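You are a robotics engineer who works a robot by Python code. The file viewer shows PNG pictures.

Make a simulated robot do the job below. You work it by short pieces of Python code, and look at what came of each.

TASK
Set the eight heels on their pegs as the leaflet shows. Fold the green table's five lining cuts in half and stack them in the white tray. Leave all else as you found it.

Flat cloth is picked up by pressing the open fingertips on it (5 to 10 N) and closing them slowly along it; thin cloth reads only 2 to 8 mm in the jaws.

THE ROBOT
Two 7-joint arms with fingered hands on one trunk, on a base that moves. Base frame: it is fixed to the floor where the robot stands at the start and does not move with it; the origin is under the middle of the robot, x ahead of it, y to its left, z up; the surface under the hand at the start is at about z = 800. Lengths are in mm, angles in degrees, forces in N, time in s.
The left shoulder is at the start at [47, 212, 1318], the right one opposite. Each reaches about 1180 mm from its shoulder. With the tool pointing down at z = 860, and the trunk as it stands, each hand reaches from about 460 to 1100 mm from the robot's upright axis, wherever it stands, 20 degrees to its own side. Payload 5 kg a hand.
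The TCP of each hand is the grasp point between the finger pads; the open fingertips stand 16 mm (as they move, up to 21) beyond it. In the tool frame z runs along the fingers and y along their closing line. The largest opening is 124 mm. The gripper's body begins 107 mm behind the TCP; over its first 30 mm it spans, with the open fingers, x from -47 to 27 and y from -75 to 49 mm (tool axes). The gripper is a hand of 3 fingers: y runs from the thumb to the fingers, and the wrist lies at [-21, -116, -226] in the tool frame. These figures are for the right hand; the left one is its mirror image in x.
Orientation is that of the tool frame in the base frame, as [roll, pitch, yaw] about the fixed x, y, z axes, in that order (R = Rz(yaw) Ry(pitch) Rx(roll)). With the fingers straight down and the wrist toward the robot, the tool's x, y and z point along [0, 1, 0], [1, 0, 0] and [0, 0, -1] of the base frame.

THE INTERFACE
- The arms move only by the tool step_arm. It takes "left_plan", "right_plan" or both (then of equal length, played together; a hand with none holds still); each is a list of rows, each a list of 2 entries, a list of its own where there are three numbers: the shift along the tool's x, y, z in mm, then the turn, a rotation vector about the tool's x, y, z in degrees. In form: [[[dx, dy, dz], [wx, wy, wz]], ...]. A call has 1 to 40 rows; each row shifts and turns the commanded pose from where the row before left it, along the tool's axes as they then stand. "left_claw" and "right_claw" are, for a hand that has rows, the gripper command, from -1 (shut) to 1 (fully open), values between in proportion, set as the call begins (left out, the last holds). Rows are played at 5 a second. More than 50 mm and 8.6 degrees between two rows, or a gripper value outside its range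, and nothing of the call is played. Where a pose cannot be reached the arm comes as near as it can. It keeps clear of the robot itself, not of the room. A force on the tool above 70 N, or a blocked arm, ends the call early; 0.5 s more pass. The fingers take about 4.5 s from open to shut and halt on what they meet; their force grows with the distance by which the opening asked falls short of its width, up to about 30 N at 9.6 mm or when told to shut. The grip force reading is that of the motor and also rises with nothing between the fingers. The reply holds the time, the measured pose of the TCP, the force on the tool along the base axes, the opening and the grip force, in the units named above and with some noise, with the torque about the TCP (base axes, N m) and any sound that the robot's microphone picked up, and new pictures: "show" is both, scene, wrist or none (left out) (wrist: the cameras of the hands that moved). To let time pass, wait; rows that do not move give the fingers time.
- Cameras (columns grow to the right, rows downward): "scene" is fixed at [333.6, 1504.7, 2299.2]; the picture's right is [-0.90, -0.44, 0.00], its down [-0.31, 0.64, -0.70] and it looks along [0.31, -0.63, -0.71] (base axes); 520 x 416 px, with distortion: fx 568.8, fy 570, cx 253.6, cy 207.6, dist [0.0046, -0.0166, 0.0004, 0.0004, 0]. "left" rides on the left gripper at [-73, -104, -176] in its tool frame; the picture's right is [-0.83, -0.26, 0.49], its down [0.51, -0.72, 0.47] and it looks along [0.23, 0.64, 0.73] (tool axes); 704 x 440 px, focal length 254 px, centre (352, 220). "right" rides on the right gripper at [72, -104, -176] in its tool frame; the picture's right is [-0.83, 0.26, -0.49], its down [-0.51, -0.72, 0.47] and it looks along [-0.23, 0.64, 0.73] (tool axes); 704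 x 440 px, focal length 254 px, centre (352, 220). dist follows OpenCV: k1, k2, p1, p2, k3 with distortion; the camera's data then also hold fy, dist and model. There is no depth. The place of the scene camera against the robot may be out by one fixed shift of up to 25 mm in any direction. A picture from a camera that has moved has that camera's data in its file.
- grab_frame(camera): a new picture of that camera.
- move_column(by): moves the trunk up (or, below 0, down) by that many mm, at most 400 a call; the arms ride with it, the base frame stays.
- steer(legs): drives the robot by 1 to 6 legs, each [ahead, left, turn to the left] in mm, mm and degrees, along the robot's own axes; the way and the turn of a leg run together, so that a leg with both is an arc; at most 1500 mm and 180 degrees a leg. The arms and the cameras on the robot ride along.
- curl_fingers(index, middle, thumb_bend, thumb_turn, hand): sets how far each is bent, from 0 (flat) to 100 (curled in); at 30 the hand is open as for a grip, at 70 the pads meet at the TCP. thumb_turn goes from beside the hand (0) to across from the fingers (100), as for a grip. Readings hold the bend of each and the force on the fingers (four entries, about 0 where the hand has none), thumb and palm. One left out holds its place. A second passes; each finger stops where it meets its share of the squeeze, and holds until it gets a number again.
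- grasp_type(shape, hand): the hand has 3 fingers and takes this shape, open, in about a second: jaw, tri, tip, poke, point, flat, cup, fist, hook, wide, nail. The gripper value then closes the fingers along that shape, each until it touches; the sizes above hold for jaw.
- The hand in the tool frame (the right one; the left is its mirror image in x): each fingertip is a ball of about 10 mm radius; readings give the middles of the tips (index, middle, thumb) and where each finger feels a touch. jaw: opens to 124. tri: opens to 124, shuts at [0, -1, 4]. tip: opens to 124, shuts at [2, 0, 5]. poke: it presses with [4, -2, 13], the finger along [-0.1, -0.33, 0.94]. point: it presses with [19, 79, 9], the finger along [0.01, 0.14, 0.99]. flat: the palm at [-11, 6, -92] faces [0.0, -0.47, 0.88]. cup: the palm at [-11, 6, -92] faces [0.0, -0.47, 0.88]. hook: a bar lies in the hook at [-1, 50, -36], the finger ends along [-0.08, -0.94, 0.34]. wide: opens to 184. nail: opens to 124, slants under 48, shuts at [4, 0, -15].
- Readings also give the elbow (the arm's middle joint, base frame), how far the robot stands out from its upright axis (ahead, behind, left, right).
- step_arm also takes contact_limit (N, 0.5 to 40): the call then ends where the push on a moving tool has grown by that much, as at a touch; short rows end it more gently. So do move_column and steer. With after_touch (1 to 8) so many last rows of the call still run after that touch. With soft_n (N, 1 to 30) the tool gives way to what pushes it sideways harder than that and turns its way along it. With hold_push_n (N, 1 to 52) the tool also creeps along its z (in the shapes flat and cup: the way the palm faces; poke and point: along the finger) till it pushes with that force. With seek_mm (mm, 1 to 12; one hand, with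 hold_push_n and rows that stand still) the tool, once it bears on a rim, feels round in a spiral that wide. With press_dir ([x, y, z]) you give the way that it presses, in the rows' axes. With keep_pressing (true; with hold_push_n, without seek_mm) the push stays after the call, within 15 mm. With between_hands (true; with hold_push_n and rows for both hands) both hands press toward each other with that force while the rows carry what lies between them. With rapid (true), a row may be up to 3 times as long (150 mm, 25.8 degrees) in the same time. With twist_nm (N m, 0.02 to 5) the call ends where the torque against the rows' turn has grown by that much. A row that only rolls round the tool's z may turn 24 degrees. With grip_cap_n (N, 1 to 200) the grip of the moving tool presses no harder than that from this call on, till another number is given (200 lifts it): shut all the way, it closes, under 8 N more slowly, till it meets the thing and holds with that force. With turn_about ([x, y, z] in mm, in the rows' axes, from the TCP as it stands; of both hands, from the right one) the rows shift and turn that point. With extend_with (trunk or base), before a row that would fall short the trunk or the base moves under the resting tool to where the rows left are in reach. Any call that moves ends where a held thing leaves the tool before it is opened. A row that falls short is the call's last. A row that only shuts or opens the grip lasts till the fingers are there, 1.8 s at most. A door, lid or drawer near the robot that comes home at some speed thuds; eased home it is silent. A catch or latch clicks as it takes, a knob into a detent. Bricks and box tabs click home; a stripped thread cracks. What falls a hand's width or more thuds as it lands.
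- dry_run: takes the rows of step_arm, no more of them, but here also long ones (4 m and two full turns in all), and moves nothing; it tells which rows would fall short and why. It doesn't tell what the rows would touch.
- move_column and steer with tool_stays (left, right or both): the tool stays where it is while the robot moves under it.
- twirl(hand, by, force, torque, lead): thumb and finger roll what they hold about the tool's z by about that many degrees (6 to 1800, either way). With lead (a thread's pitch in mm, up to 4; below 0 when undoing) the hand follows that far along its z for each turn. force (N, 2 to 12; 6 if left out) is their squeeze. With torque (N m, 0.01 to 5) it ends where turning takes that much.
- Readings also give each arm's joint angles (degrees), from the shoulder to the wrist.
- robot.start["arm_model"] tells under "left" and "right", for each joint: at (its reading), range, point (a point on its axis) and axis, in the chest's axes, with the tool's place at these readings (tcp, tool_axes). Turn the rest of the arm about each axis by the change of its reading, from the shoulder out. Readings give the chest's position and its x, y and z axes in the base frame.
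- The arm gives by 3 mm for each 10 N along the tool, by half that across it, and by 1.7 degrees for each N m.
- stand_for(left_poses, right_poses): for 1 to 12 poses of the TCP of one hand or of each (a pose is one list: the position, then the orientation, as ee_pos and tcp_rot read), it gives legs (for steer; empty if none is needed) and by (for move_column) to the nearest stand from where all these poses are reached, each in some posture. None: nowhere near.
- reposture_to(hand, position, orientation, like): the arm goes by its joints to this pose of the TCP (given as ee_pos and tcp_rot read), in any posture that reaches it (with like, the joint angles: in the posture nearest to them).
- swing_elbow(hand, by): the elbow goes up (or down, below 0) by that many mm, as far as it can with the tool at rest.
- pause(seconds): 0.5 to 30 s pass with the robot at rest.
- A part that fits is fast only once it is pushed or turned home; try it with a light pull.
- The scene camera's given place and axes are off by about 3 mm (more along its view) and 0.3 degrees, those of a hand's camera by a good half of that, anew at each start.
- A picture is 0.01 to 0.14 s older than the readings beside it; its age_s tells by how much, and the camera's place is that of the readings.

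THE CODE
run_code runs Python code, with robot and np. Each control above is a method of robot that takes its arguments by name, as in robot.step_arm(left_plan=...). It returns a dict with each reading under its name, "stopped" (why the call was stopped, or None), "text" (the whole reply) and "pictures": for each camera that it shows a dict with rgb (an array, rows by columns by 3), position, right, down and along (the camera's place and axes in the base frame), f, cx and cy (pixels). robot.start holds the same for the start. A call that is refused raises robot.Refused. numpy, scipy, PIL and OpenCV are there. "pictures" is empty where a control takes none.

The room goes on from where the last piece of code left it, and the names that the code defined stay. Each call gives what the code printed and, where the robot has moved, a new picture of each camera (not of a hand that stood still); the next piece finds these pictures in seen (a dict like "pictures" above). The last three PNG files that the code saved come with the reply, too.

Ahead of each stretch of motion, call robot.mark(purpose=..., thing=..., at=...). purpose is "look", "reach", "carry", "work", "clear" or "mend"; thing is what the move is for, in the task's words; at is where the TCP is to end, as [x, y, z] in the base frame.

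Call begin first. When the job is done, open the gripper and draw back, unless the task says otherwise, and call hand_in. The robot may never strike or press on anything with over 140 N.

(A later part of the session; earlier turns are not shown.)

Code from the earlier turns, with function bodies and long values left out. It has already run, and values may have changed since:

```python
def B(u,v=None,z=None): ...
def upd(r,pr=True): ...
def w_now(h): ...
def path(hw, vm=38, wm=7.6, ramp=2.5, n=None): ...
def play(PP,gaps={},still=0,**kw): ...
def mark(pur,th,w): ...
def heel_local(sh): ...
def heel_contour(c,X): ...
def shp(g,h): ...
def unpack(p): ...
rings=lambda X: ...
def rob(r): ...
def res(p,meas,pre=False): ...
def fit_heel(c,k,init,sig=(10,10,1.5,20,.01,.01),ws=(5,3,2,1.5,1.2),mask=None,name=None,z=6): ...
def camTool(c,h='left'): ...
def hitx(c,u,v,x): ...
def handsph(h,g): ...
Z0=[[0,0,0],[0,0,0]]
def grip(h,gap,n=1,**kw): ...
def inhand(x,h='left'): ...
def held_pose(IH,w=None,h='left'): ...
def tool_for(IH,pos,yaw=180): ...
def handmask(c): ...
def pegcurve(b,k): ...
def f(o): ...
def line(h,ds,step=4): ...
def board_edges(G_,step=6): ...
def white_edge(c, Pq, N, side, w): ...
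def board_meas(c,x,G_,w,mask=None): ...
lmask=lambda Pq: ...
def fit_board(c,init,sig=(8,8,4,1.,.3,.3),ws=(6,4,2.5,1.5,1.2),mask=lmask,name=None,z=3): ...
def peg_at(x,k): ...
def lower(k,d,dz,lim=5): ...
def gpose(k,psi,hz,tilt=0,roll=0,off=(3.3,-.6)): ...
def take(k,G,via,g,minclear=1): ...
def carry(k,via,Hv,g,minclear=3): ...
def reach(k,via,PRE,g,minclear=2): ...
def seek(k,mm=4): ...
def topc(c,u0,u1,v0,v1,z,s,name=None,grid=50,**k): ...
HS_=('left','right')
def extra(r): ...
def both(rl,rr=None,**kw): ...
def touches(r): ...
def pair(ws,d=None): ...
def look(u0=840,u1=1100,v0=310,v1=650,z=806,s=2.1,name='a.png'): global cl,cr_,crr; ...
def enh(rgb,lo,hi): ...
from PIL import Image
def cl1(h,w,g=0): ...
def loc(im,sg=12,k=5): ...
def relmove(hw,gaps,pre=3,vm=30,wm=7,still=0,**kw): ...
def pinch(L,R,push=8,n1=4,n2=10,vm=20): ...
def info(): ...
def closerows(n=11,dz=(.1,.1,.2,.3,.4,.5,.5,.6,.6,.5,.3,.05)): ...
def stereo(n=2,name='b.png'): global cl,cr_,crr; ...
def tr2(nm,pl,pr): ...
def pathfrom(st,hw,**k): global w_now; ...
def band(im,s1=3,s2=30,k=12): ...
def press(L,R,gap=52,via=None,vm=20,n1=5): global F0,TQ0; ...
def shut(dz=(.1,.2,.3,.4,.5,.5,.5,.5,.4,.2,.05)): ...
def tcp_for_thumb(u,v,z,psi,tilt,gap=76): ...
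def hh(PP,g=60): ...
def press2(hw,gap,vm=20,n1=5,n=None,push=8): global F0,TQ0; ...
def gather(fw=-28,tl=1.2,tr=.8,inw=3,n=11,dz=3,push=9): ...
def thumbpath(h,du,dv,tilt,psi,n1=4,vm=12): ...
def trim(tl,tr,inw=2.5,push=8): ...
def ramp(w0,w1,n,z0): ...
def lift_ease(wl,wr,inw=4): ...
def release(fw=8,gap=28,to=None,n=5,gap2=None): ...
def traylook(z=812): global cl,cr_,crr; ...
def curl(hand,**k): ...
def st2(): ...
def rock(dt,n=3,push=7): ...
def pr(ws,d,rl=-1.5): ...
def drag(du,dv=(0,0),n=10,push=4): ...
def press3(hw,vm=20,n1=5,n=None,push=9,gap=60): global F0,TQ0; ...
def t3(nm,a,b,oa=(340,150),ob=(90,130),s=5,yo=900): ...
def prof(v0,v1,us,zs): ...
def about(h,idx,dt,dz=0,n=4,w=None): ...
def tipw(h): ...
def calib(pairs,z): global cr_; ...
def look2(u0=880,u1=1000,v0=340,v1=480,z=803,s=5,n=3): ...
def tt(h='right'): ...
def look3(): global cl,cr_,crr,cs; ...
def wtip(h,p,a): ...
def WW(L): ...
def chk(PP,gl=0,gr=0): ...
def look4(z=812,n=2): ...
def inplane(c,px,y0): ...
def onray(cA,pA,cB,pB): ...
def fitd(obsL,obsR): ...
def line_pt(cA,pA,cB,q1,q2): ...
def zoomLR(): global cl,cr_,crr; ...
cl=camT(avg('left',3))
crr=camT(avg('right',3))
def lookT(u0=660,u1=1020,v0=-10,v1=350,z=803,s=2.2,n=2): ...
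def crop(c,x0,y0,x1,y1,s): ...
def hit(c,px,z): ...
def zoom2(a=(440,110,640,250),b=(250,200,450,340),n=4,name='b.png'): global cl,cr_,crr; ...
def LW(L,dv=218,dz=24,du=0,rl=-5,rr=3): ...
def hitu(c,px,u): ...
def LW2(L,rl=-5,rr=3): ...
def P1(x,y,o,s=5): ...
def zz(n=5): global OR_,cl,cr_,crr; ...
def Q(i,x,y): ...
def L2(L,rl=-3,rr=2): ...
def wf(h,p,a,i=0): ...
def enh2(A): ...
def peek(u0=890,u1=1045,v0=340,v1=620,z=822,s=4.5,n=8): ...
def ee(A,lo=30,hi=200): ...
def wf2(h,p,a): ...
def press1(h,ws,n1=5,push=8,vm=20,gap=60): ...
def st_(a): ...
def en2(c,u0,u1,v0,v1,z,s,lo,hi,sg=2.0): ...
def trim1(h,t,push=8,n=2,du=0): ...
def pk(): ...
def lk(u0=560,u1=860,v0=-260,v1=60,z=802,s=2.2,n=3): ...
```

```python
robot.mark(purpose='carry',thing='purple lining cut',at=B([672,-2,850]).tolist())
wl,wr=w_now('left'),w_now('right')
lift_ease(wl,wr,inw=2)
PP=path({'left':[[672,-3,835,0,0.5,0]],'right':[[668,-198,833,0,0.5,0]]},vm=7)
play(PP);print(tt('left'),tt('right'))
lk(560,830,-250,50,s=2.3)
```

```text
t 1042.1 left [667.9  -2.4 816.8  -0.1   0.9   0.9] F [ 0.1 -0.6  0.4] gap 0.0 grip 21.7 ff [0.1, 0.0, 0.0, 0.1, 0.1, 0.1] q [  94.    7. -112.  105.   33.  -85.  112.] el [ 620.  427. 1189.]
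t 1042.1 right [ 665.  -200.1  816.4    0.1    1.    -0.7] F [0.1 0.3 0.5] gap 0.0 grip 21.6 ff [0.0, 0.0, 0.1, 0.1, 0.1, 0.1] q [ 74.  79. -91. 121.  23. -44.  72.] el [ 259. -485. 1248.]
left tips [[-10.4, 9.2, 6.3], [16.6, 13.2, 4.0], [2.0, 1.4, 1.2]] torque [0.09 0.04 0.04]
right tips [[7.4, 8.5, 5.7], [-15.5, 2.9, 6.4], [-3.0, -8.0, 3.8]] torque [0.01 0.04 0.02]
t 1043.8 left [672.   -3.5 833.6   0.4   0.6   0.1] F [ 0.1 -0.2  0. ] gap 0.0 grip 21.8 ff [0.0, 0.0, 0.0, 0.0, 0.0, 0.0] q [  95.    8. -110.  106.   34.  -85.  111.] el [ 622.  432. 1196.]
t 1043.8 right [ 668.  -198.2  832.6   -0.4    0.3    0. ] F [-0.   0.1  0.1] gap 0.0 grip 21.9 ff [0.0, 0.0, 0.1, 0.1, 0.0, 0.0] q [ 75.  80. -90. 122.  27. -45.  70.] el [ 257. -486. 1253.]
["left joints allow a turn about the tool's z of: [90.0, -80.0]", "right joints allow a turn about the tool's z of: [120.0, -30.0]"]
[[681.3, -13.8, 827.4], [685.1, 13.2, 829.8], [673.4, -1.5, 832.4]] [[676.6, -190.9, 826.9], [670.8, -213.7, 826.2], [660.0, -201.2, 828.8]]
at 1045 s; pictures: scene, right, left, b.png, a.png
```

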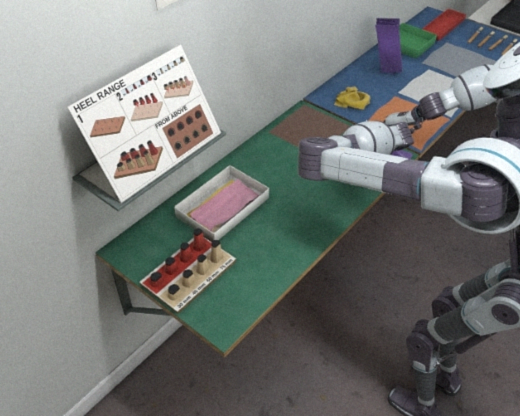

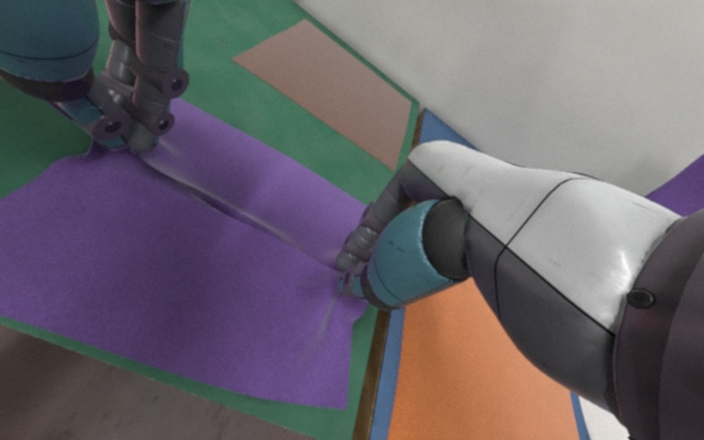

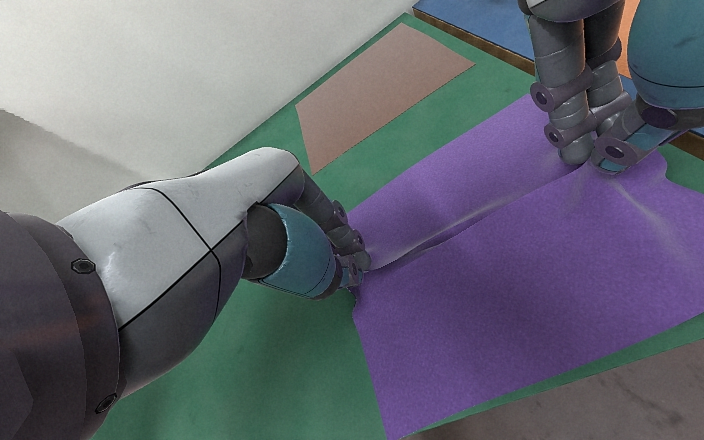

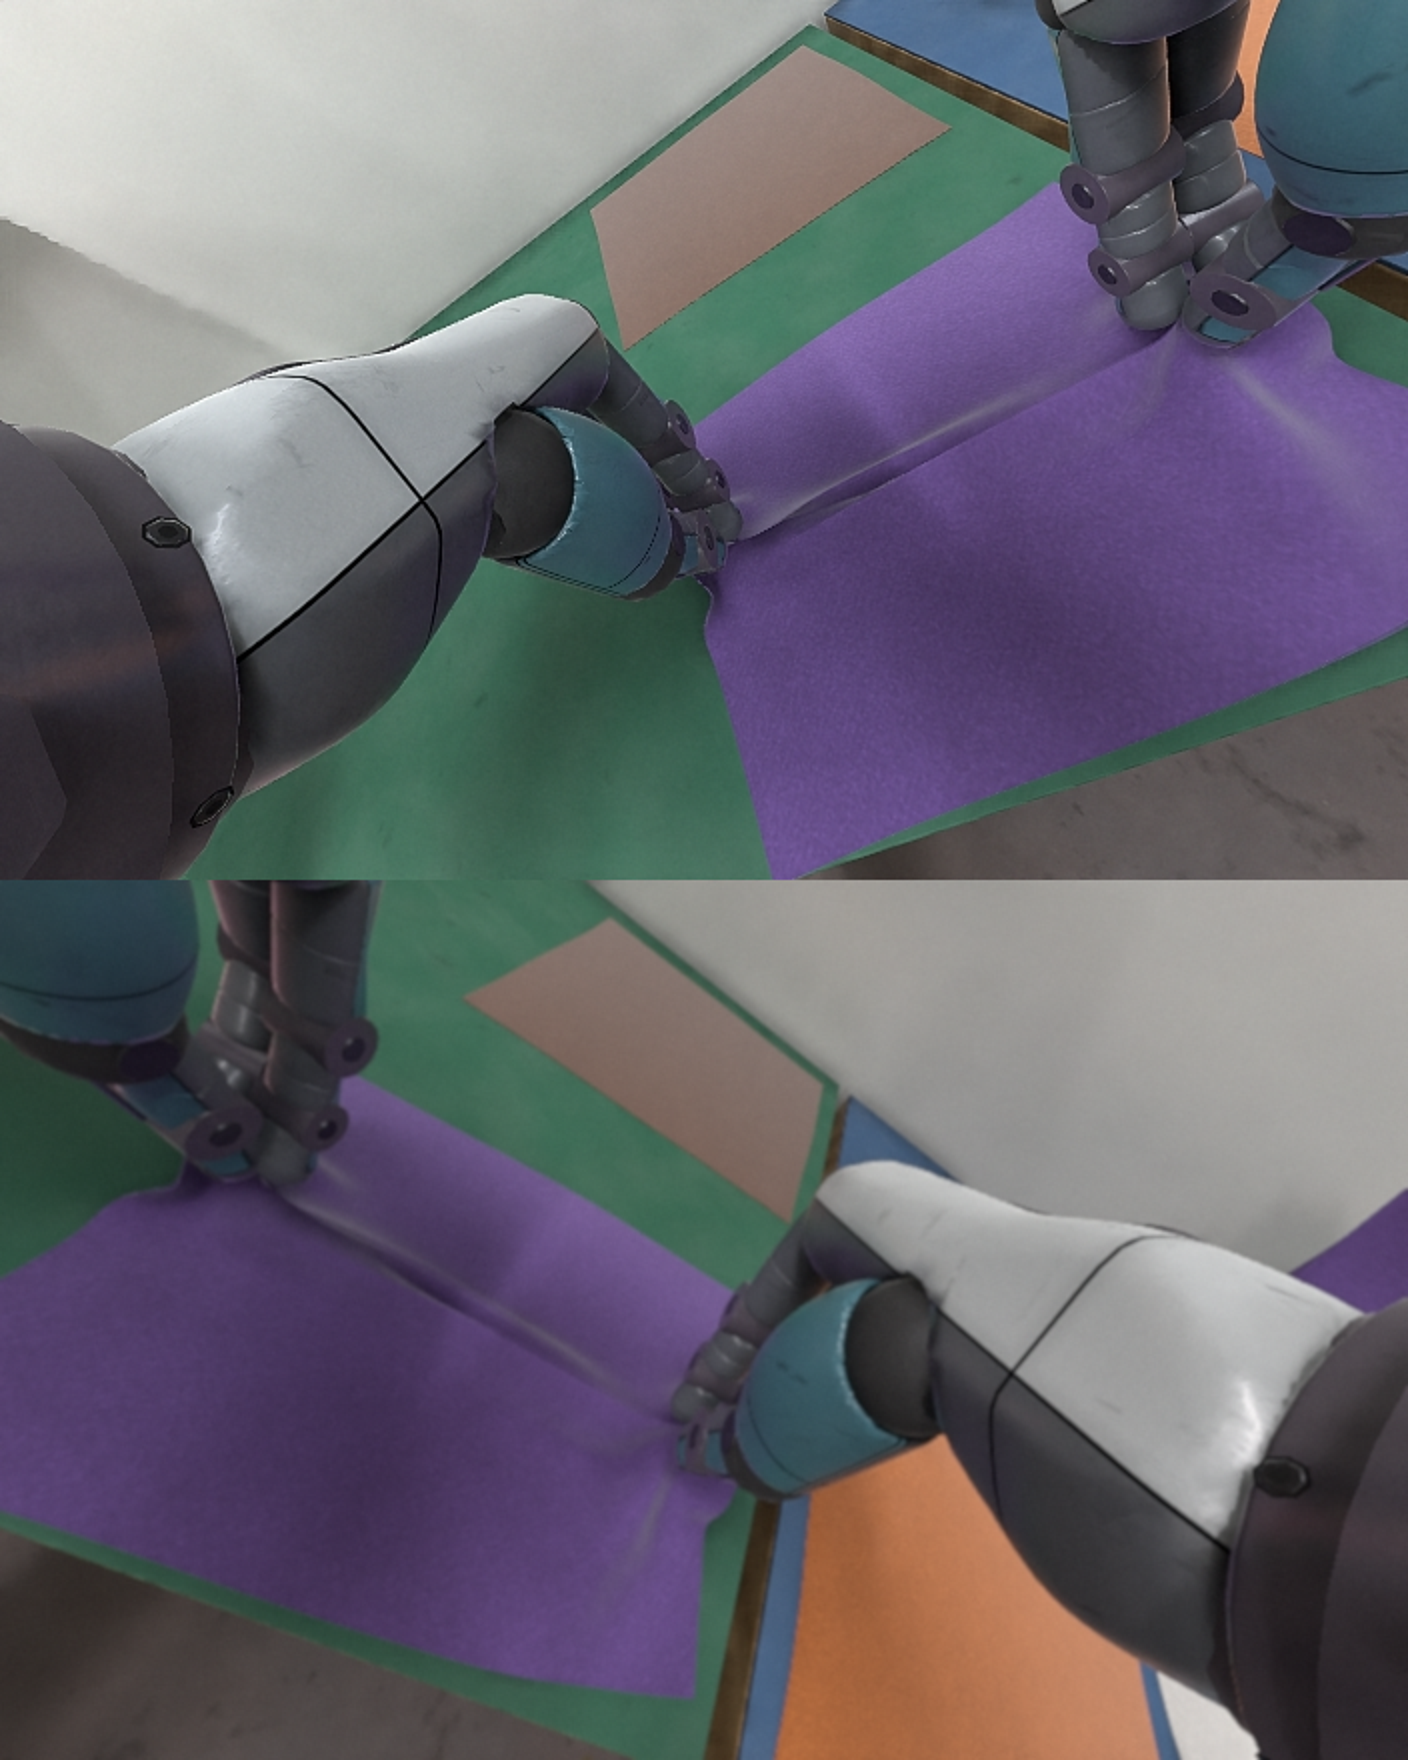

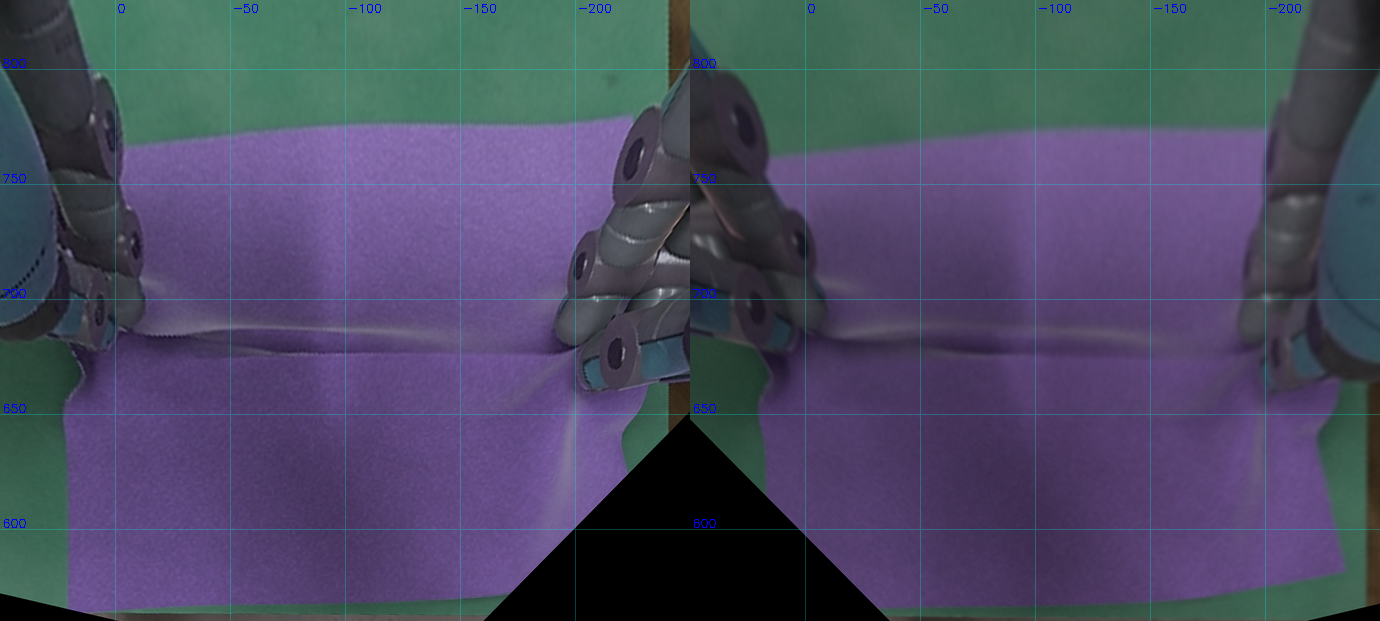

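```python
robot.mark(purpose='mend',thing='purple lining cut',at=B([677,0,818]).tolist())
PP=path({'left':[[678,-0.5,818.5,0,0.8,0.8]],'right':[[665,-201,816,0,0.8,-0.8]]},vm=7)
play(PP)
curl('left',thumb_bend=46,index=66,middle=66)
curl('right',thumb_bend=66,index=48,middle=48)
st2();print(tt('left'),tt('right'))
lk(560,830,-250,50,s=2.3)
```

```text
t 1046.9 left [677.6   0.5 820.   -0.2   0.7   0.8] F [-0.9  0.7  4. ] gap 0.0 grip 22.2 ff [0.0, 0.0, 0.1, 0.0, 0.1, 0.0] q [  95.    8. -112.  105.   33.  -84.  111.] el [ 622.  431. 1194.]
t 1046.9 right [ 665.4 -200.3  816.4    0.2    1.1   -0.8] F [ 0.1 -0.1  2.8] gap 0.0 grip 21.8 ff [0.1, 0.0, 0.0, 0.0, 0.0, 0.0] q [ 73.  79. -90. 121.  23. -44.  72.] el [ 258. -485. 1247.]
["left joints allow a turn about the tool's z of: [90.0, -80.0]", "right joints allow a turn about the tool's z of: [50.0, -30.0]"]
left [678.   -0.4 819.3  -0.2   0.7   0.8] lever [   0.1  196.3 -362.6] tips [[-8.8, 15.3, 4.4], [16.2, 15.5, 5.2], [6.9, -47.0, 2.6]] bend [67.0, 66.0, 50.0, 100.0]
right [ 665.1 -200.7  815.6    0.2    1.    -0.7] lever [  0.4 151.5  13.1] tips [[8.8, 30.6, 9.1], [-14.7, 26.0, 5.4], [-1.9, -15.3, 4.3]] bend [55.0, 60.0, 67.0, 100.0]
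[[693.3, -9.2, 815.0], [693.6, 15.8, 814.5], [631.1, 6.7, 816.2]] [[695.8, -191.9, 806.9], [691.2, -215.4, 810.8], [649.9, -202.7, 811.1]]
at 1051 s; pictures: scene, right, left, b.png, a.png
```

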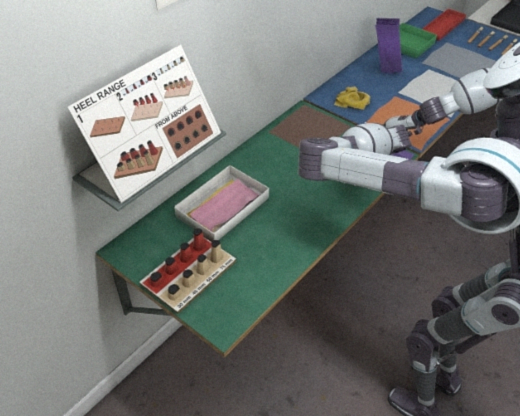

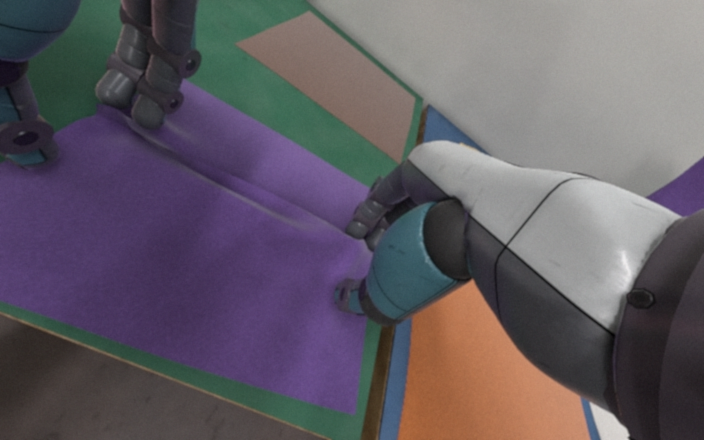

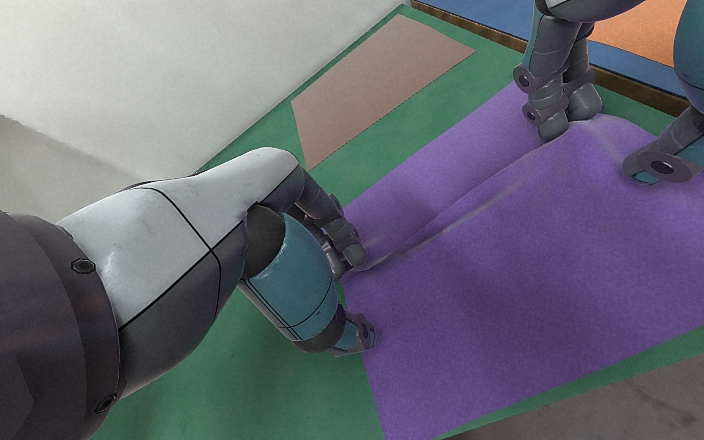

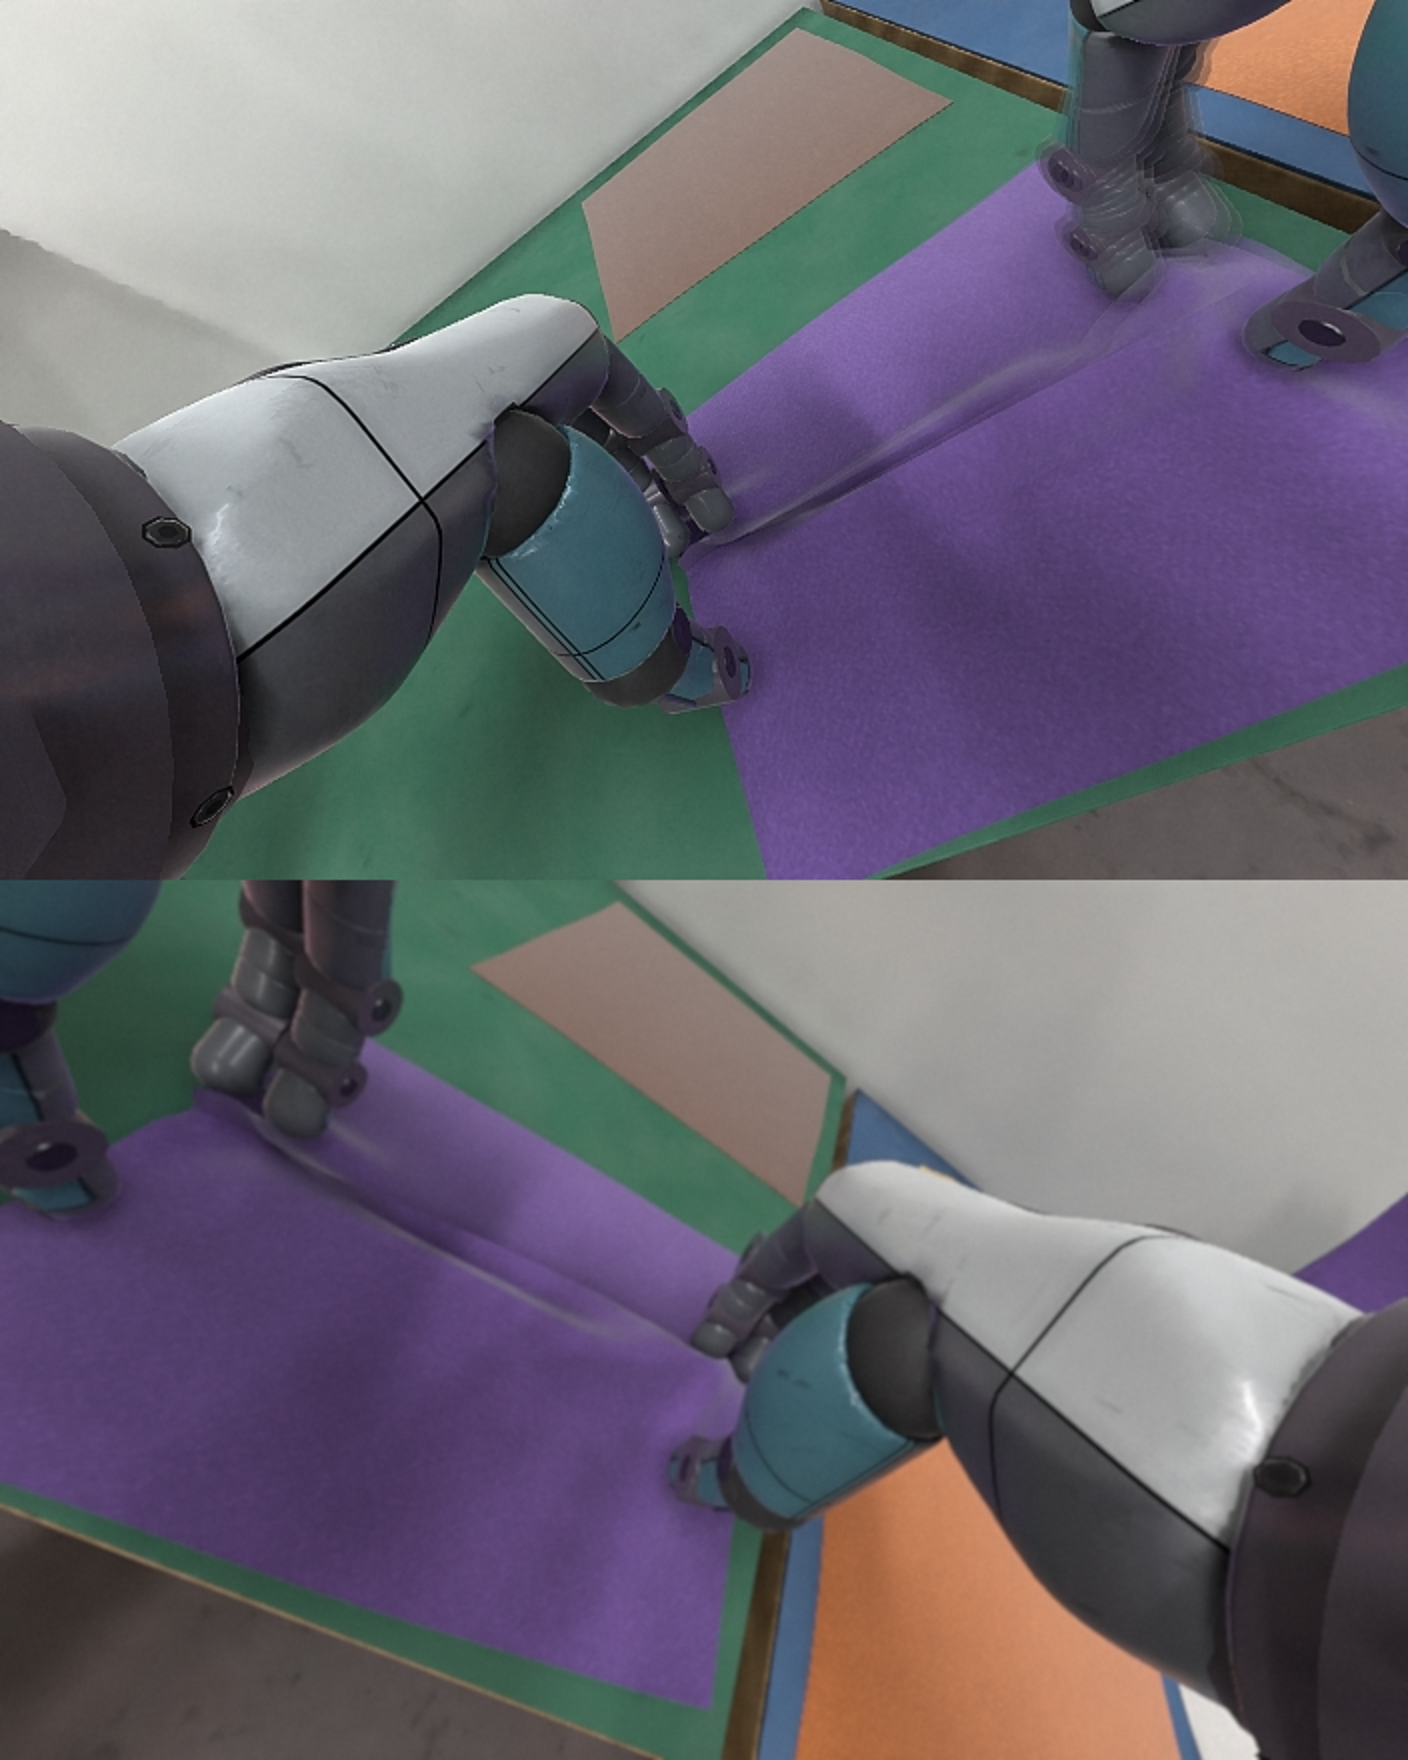

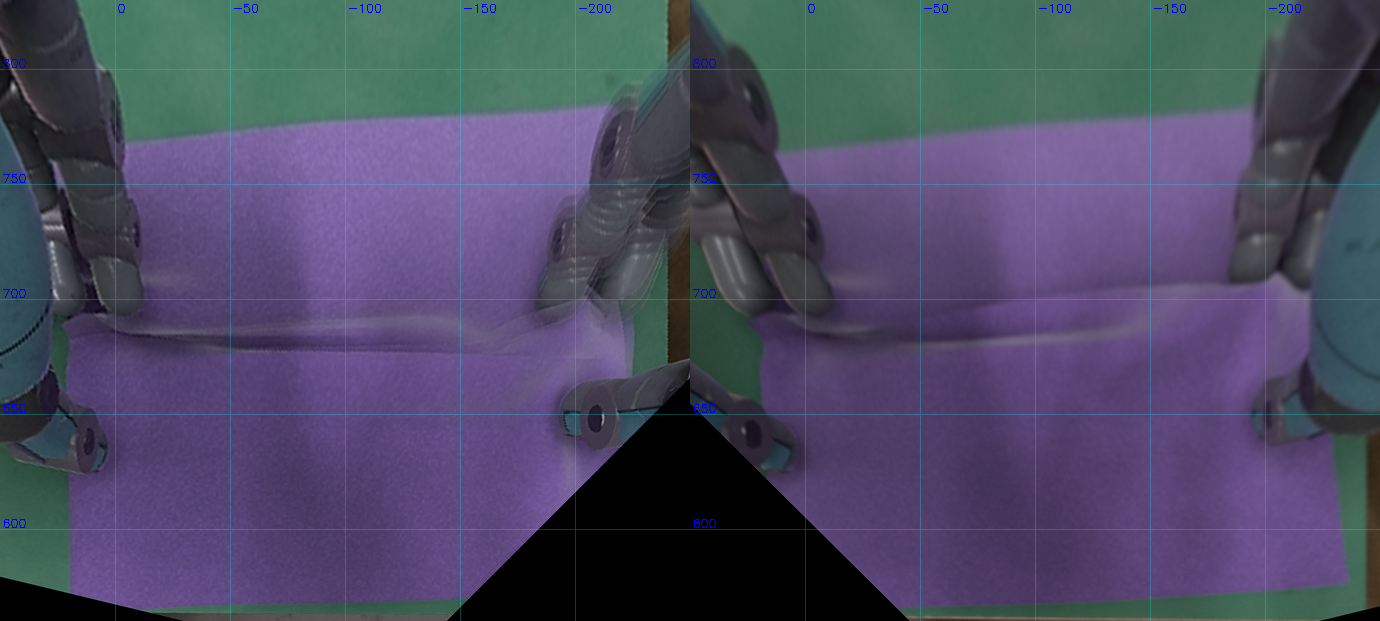

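```python
r=robot.grab_frame(camera='scene')
print([k for k in r if k not in('pictures',)][:40])
upd(r);st2();print(tt('left'),tt('right'))
lk(560,830,-250,50,s=2.3,n=6)
Image.fromarray(np.vstack([np.hstack([crop(cl,310,210,450,320,5),crop(cl,510,80,650,190,5)]),np.hstack([crop(crr,70,70,210,180,5),crop(crr,270,190,410,300,5)])])).save('c.png')
```

```text
['stopped', 'text', 'taken']
left [678.   -0.4 819.3  -0.2   0.7   0.8] lever [   0.1  196.3 -362.6] tips [[-8.8, 15.3, 4.4], [16.2, 15.5, 5.2], [6.9, -47.0, 2.6]] bend [67.0, 66.0, 50.0, 100.0]
right [ 665.1 -200.7  815.6    0.2    1.    -0.7] lever [  0.4 151.5  13.1] tips [[8.8, 30.6, 9.1], [-14.7, 26.0, 5.4], [-1.9, -15.3, 4.3]] bend [55.0, 60.0, 67.0, 100.0]
[[693.3, -9.2, 815.0], [693.6, 15.8, 814.5], [631.1, 6.7, 816.2]] [[695.8, -191.9, 806.9], [691.2, -215.4, 810.8], [649.9, -202.7, 811.1]]
at 1051 s; pictures: b.png, a.png, c.png
```

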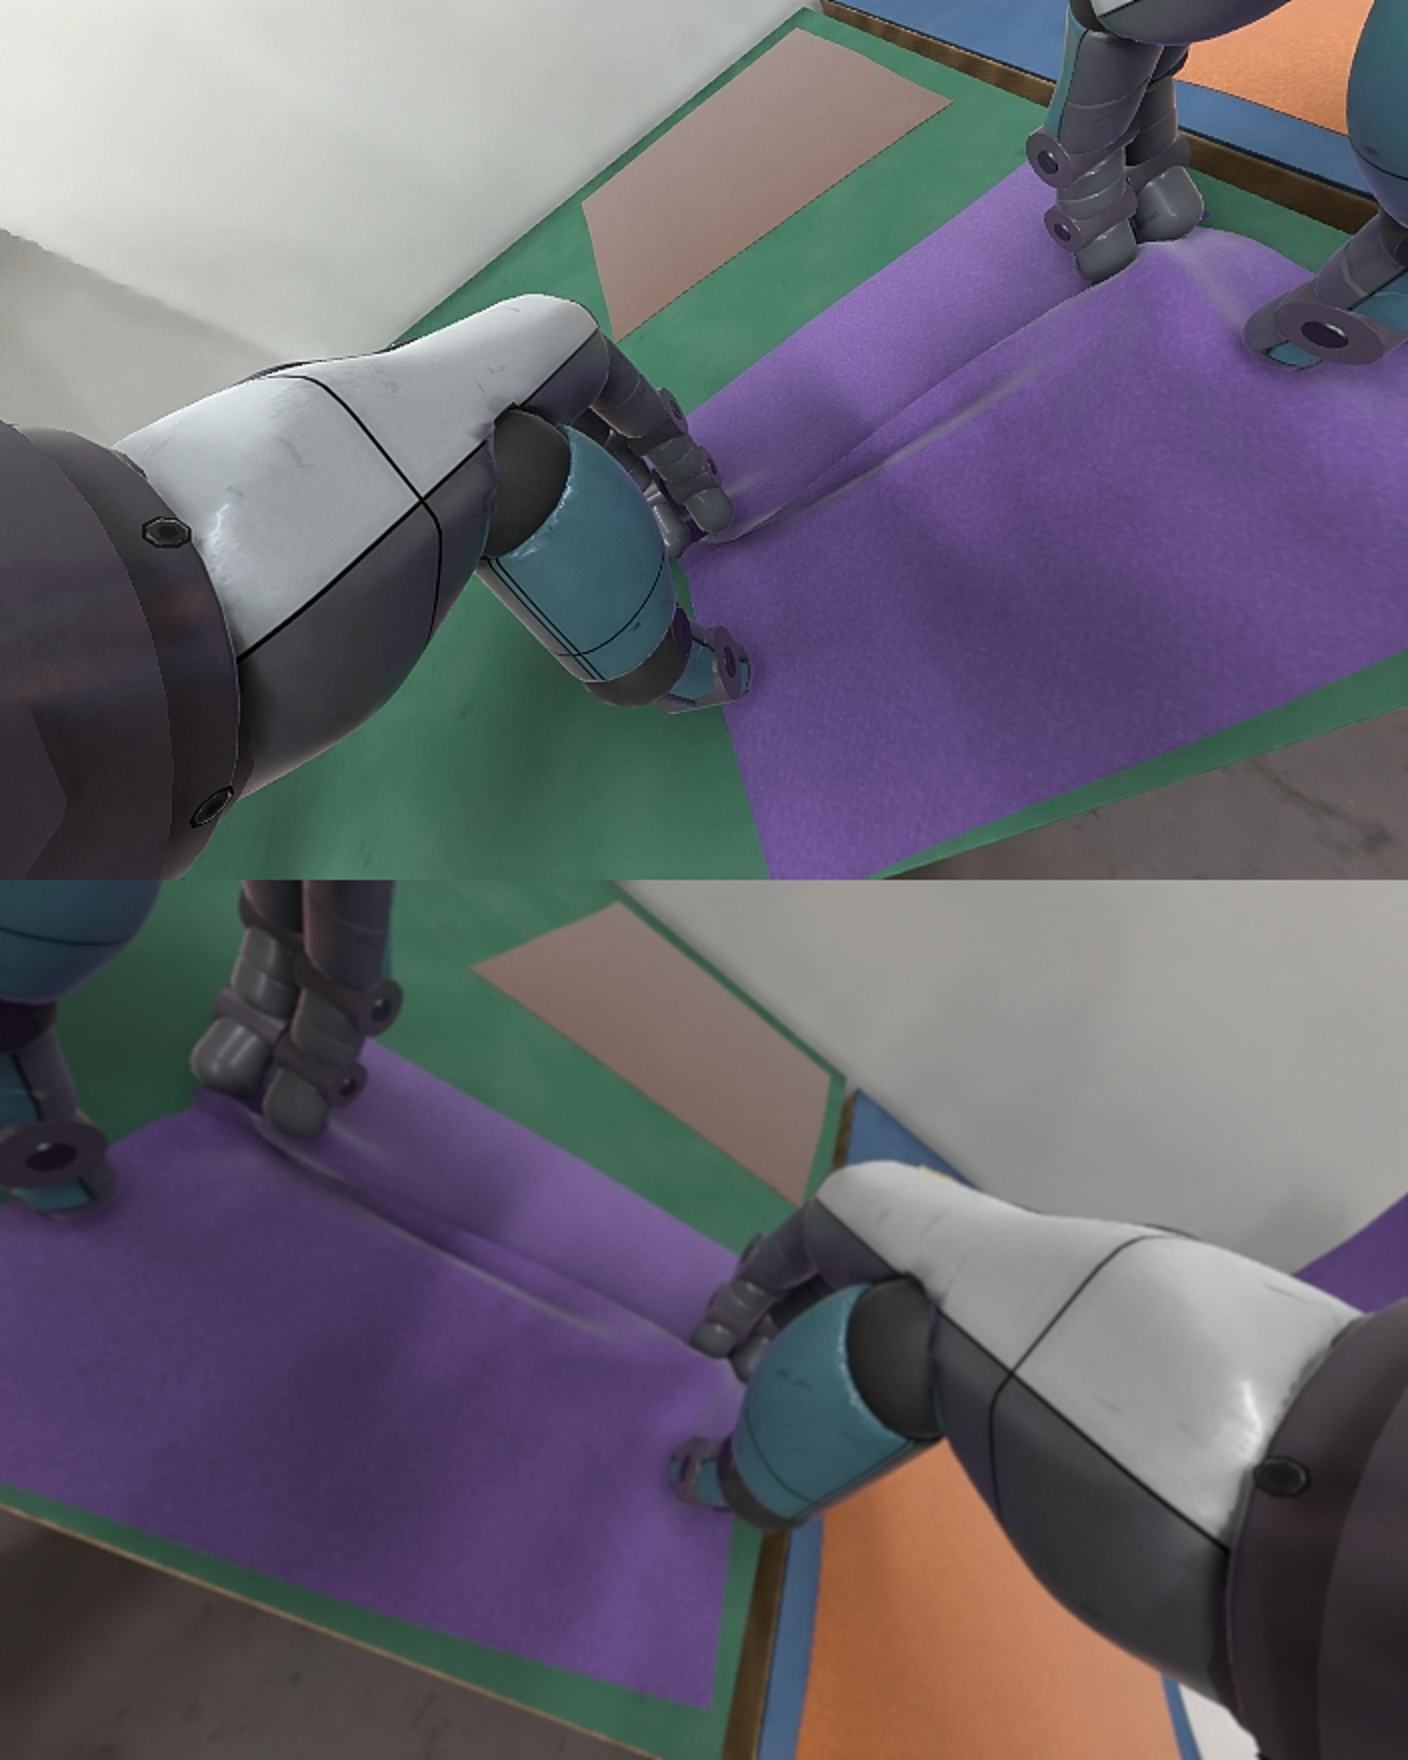

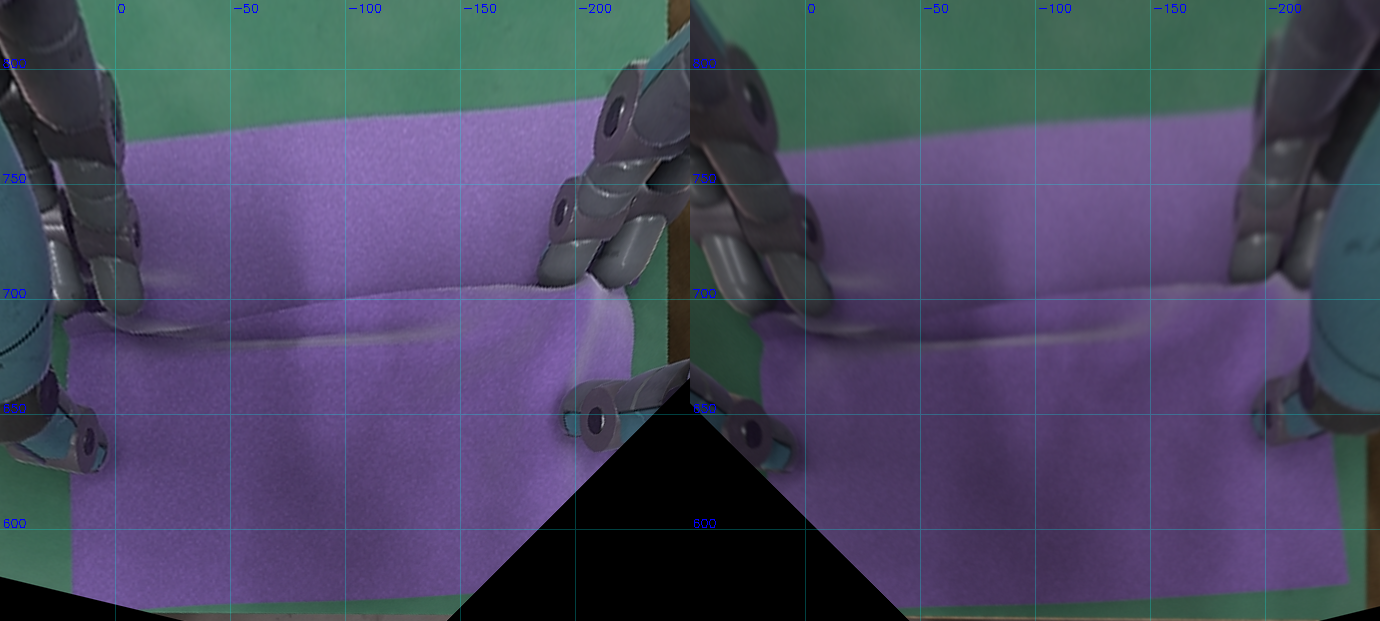

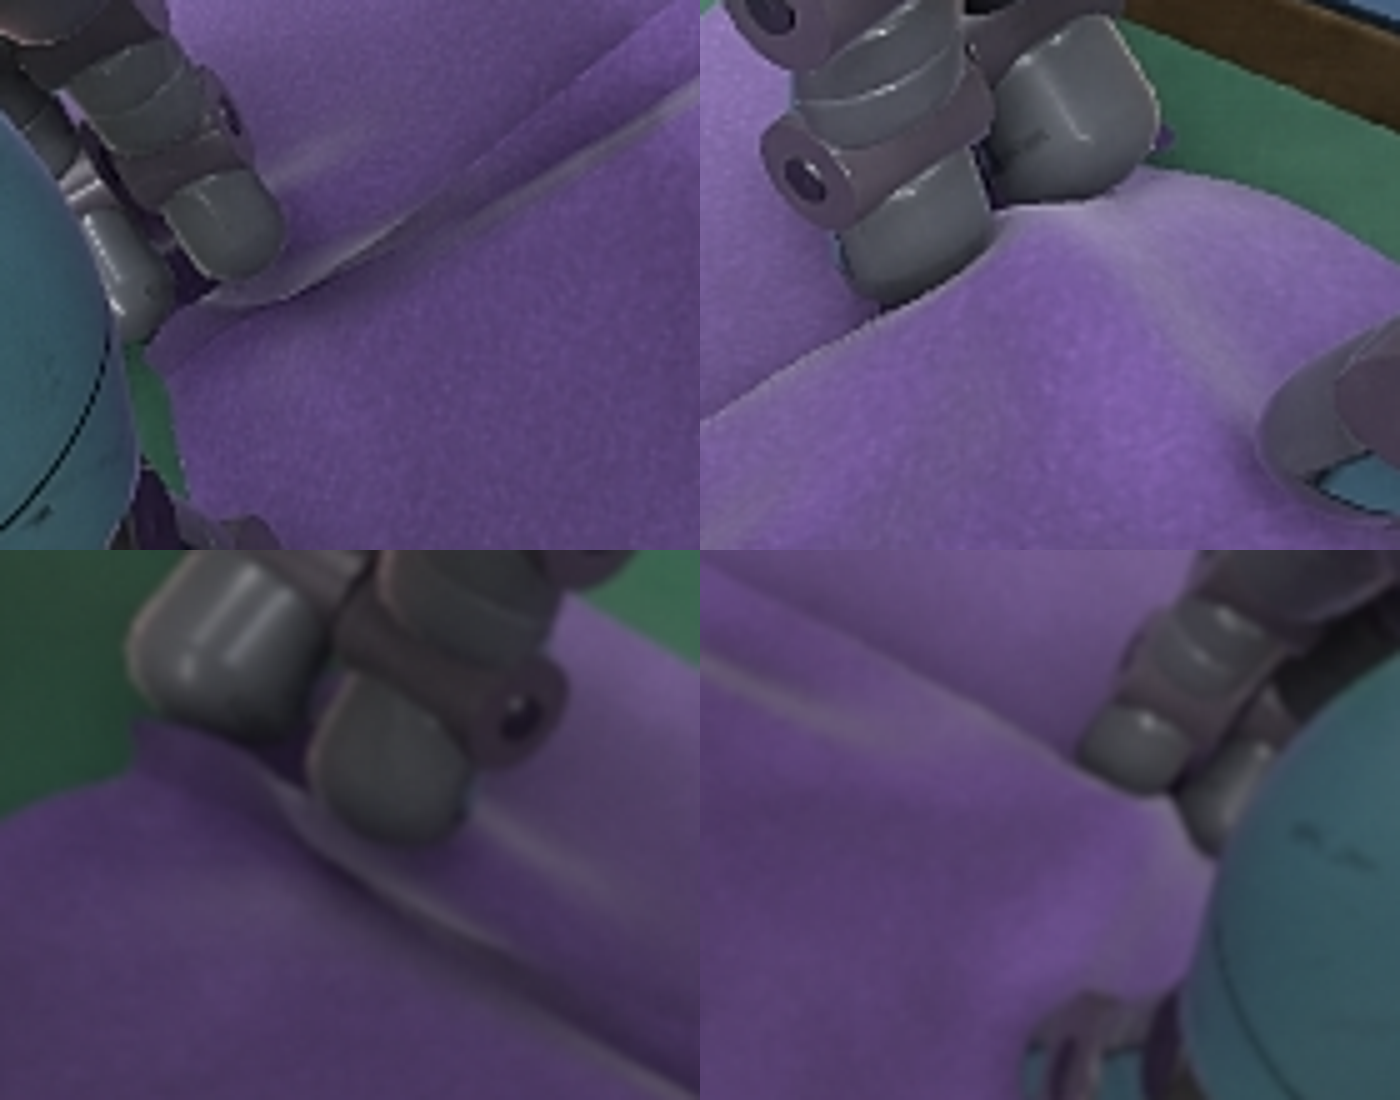

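```python
robot.mark(purpose='mend',thing='purple lining cut',at=B([683.5,-6,814]).tolist())
press3({'left':[[683.5,-6,819,0,1.7,0.8]],'right':[[665,-200.7,815.5,0,0.8,-0.8]]},vm=6,n1=8,push=7.5)
print(tt('left'),tt('right'))
def lz(n=3):
    lk(560,830,-250,50,s=2.3,n=n)
    Image.fromarray(np.vstack([np.hstack([crop(cl,310,210,450,320,5),crop(cl,510,80,650,190,5)]),np.hstack([crop(crr,40,70,180,180,5),crop(crr,270,190,410,300,5)])])).save('b.png')
lz()
```

```text
left 4 rows; ik err 0.0; q [  95.    7. -112.  104.   33.  -84.  111.] hand-table 2@4;
right 4 rows; ik err 0.0; q [ 73.  79. -90. 121.  24. -45.  72.] hand-table -1@0;
t 1052.6 left [683.7  -6.  819.8  -0.2   1.4   0.8] F [-0.2 -0.   0.2] gap 49.6 grip 0.0 ff [0.0, 0.1, 0.0, 0.1, 0.0, 0.0] q [  95.    7. -111.  104.   33.  -84.  111.] el [ 622.  425. 1192.]
t 1052.6 right [ 664.8 -200.8  815.8    0.2    0.7   -1.1] F [ 0.2 -0.3  0.2] gap 45.8 grip 0.0 ff [0.0, 0.0, 0.0, 0.0, 0.0, 0.1] q [ 73.  79. -90. 121.  24. -45.  72.] el [ 259. -485. 1247.]
["left joints allow a turn about the tool's z of: [90.0, -80.0]", "right joints allow a turn about the tool's z of: [40.0, -30.0]"]
t 1054.8 left [682.5  -4.2 815.   -0.5   1.1   0.8] F [-0.9  3.5  8.9] gap 47.8 grip 1.7 ff [0.0, 0.0, 0.0, 0.0, 2.2, 0.1] q [  94.    7. -111.  103.   33.  -83.  110.] el [ 621.  427. 1188.]
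t 1054.8 right [ 665.6 -198.9  811.8    0.1    0.9   -1. ] F [1.5 1.4 8.3] gap 43.2 grip 3.3 ff [0.0, 0.0, 0.0, 0.0, 6.3, 0.1] q [ 73.  79. -90. 120.  23. -45.  72.] el [ 262. -484. 1244.]
left [682.5  -4.2 815.   -0.5   1.1   0.8] lever [  8.7 -61.2  16.3] tips [[-7.8, 14.5, 3.6], [16.2, 15.5, 5.2], [4.5, -46.4, 4.2]] bend [67.0, 66.0, 49.0, 100.0]
right [ 665.6 -198.9  811.8    0.1    0.9   -1. ] lever [ 8.1  0.6 -2.4] tips [[8.3, 44.0, 3.9], [-15.5, 43.3, 4.5], [-0.3, -13.9, 1.4]] bend [48.0, 49.0, 66.0, 100.0]
[[697.0, -12.1, 811.6], [698.2, 11.9, 810.3], [636.2, 0.8, 810.0]] [[709.6, -190.6, 808.4], [709.0, -214.4, 808.3], [651.7, -199.3, 810.2]]
at 1055 s; pictures: scene, right, left, a.png, b.png
```

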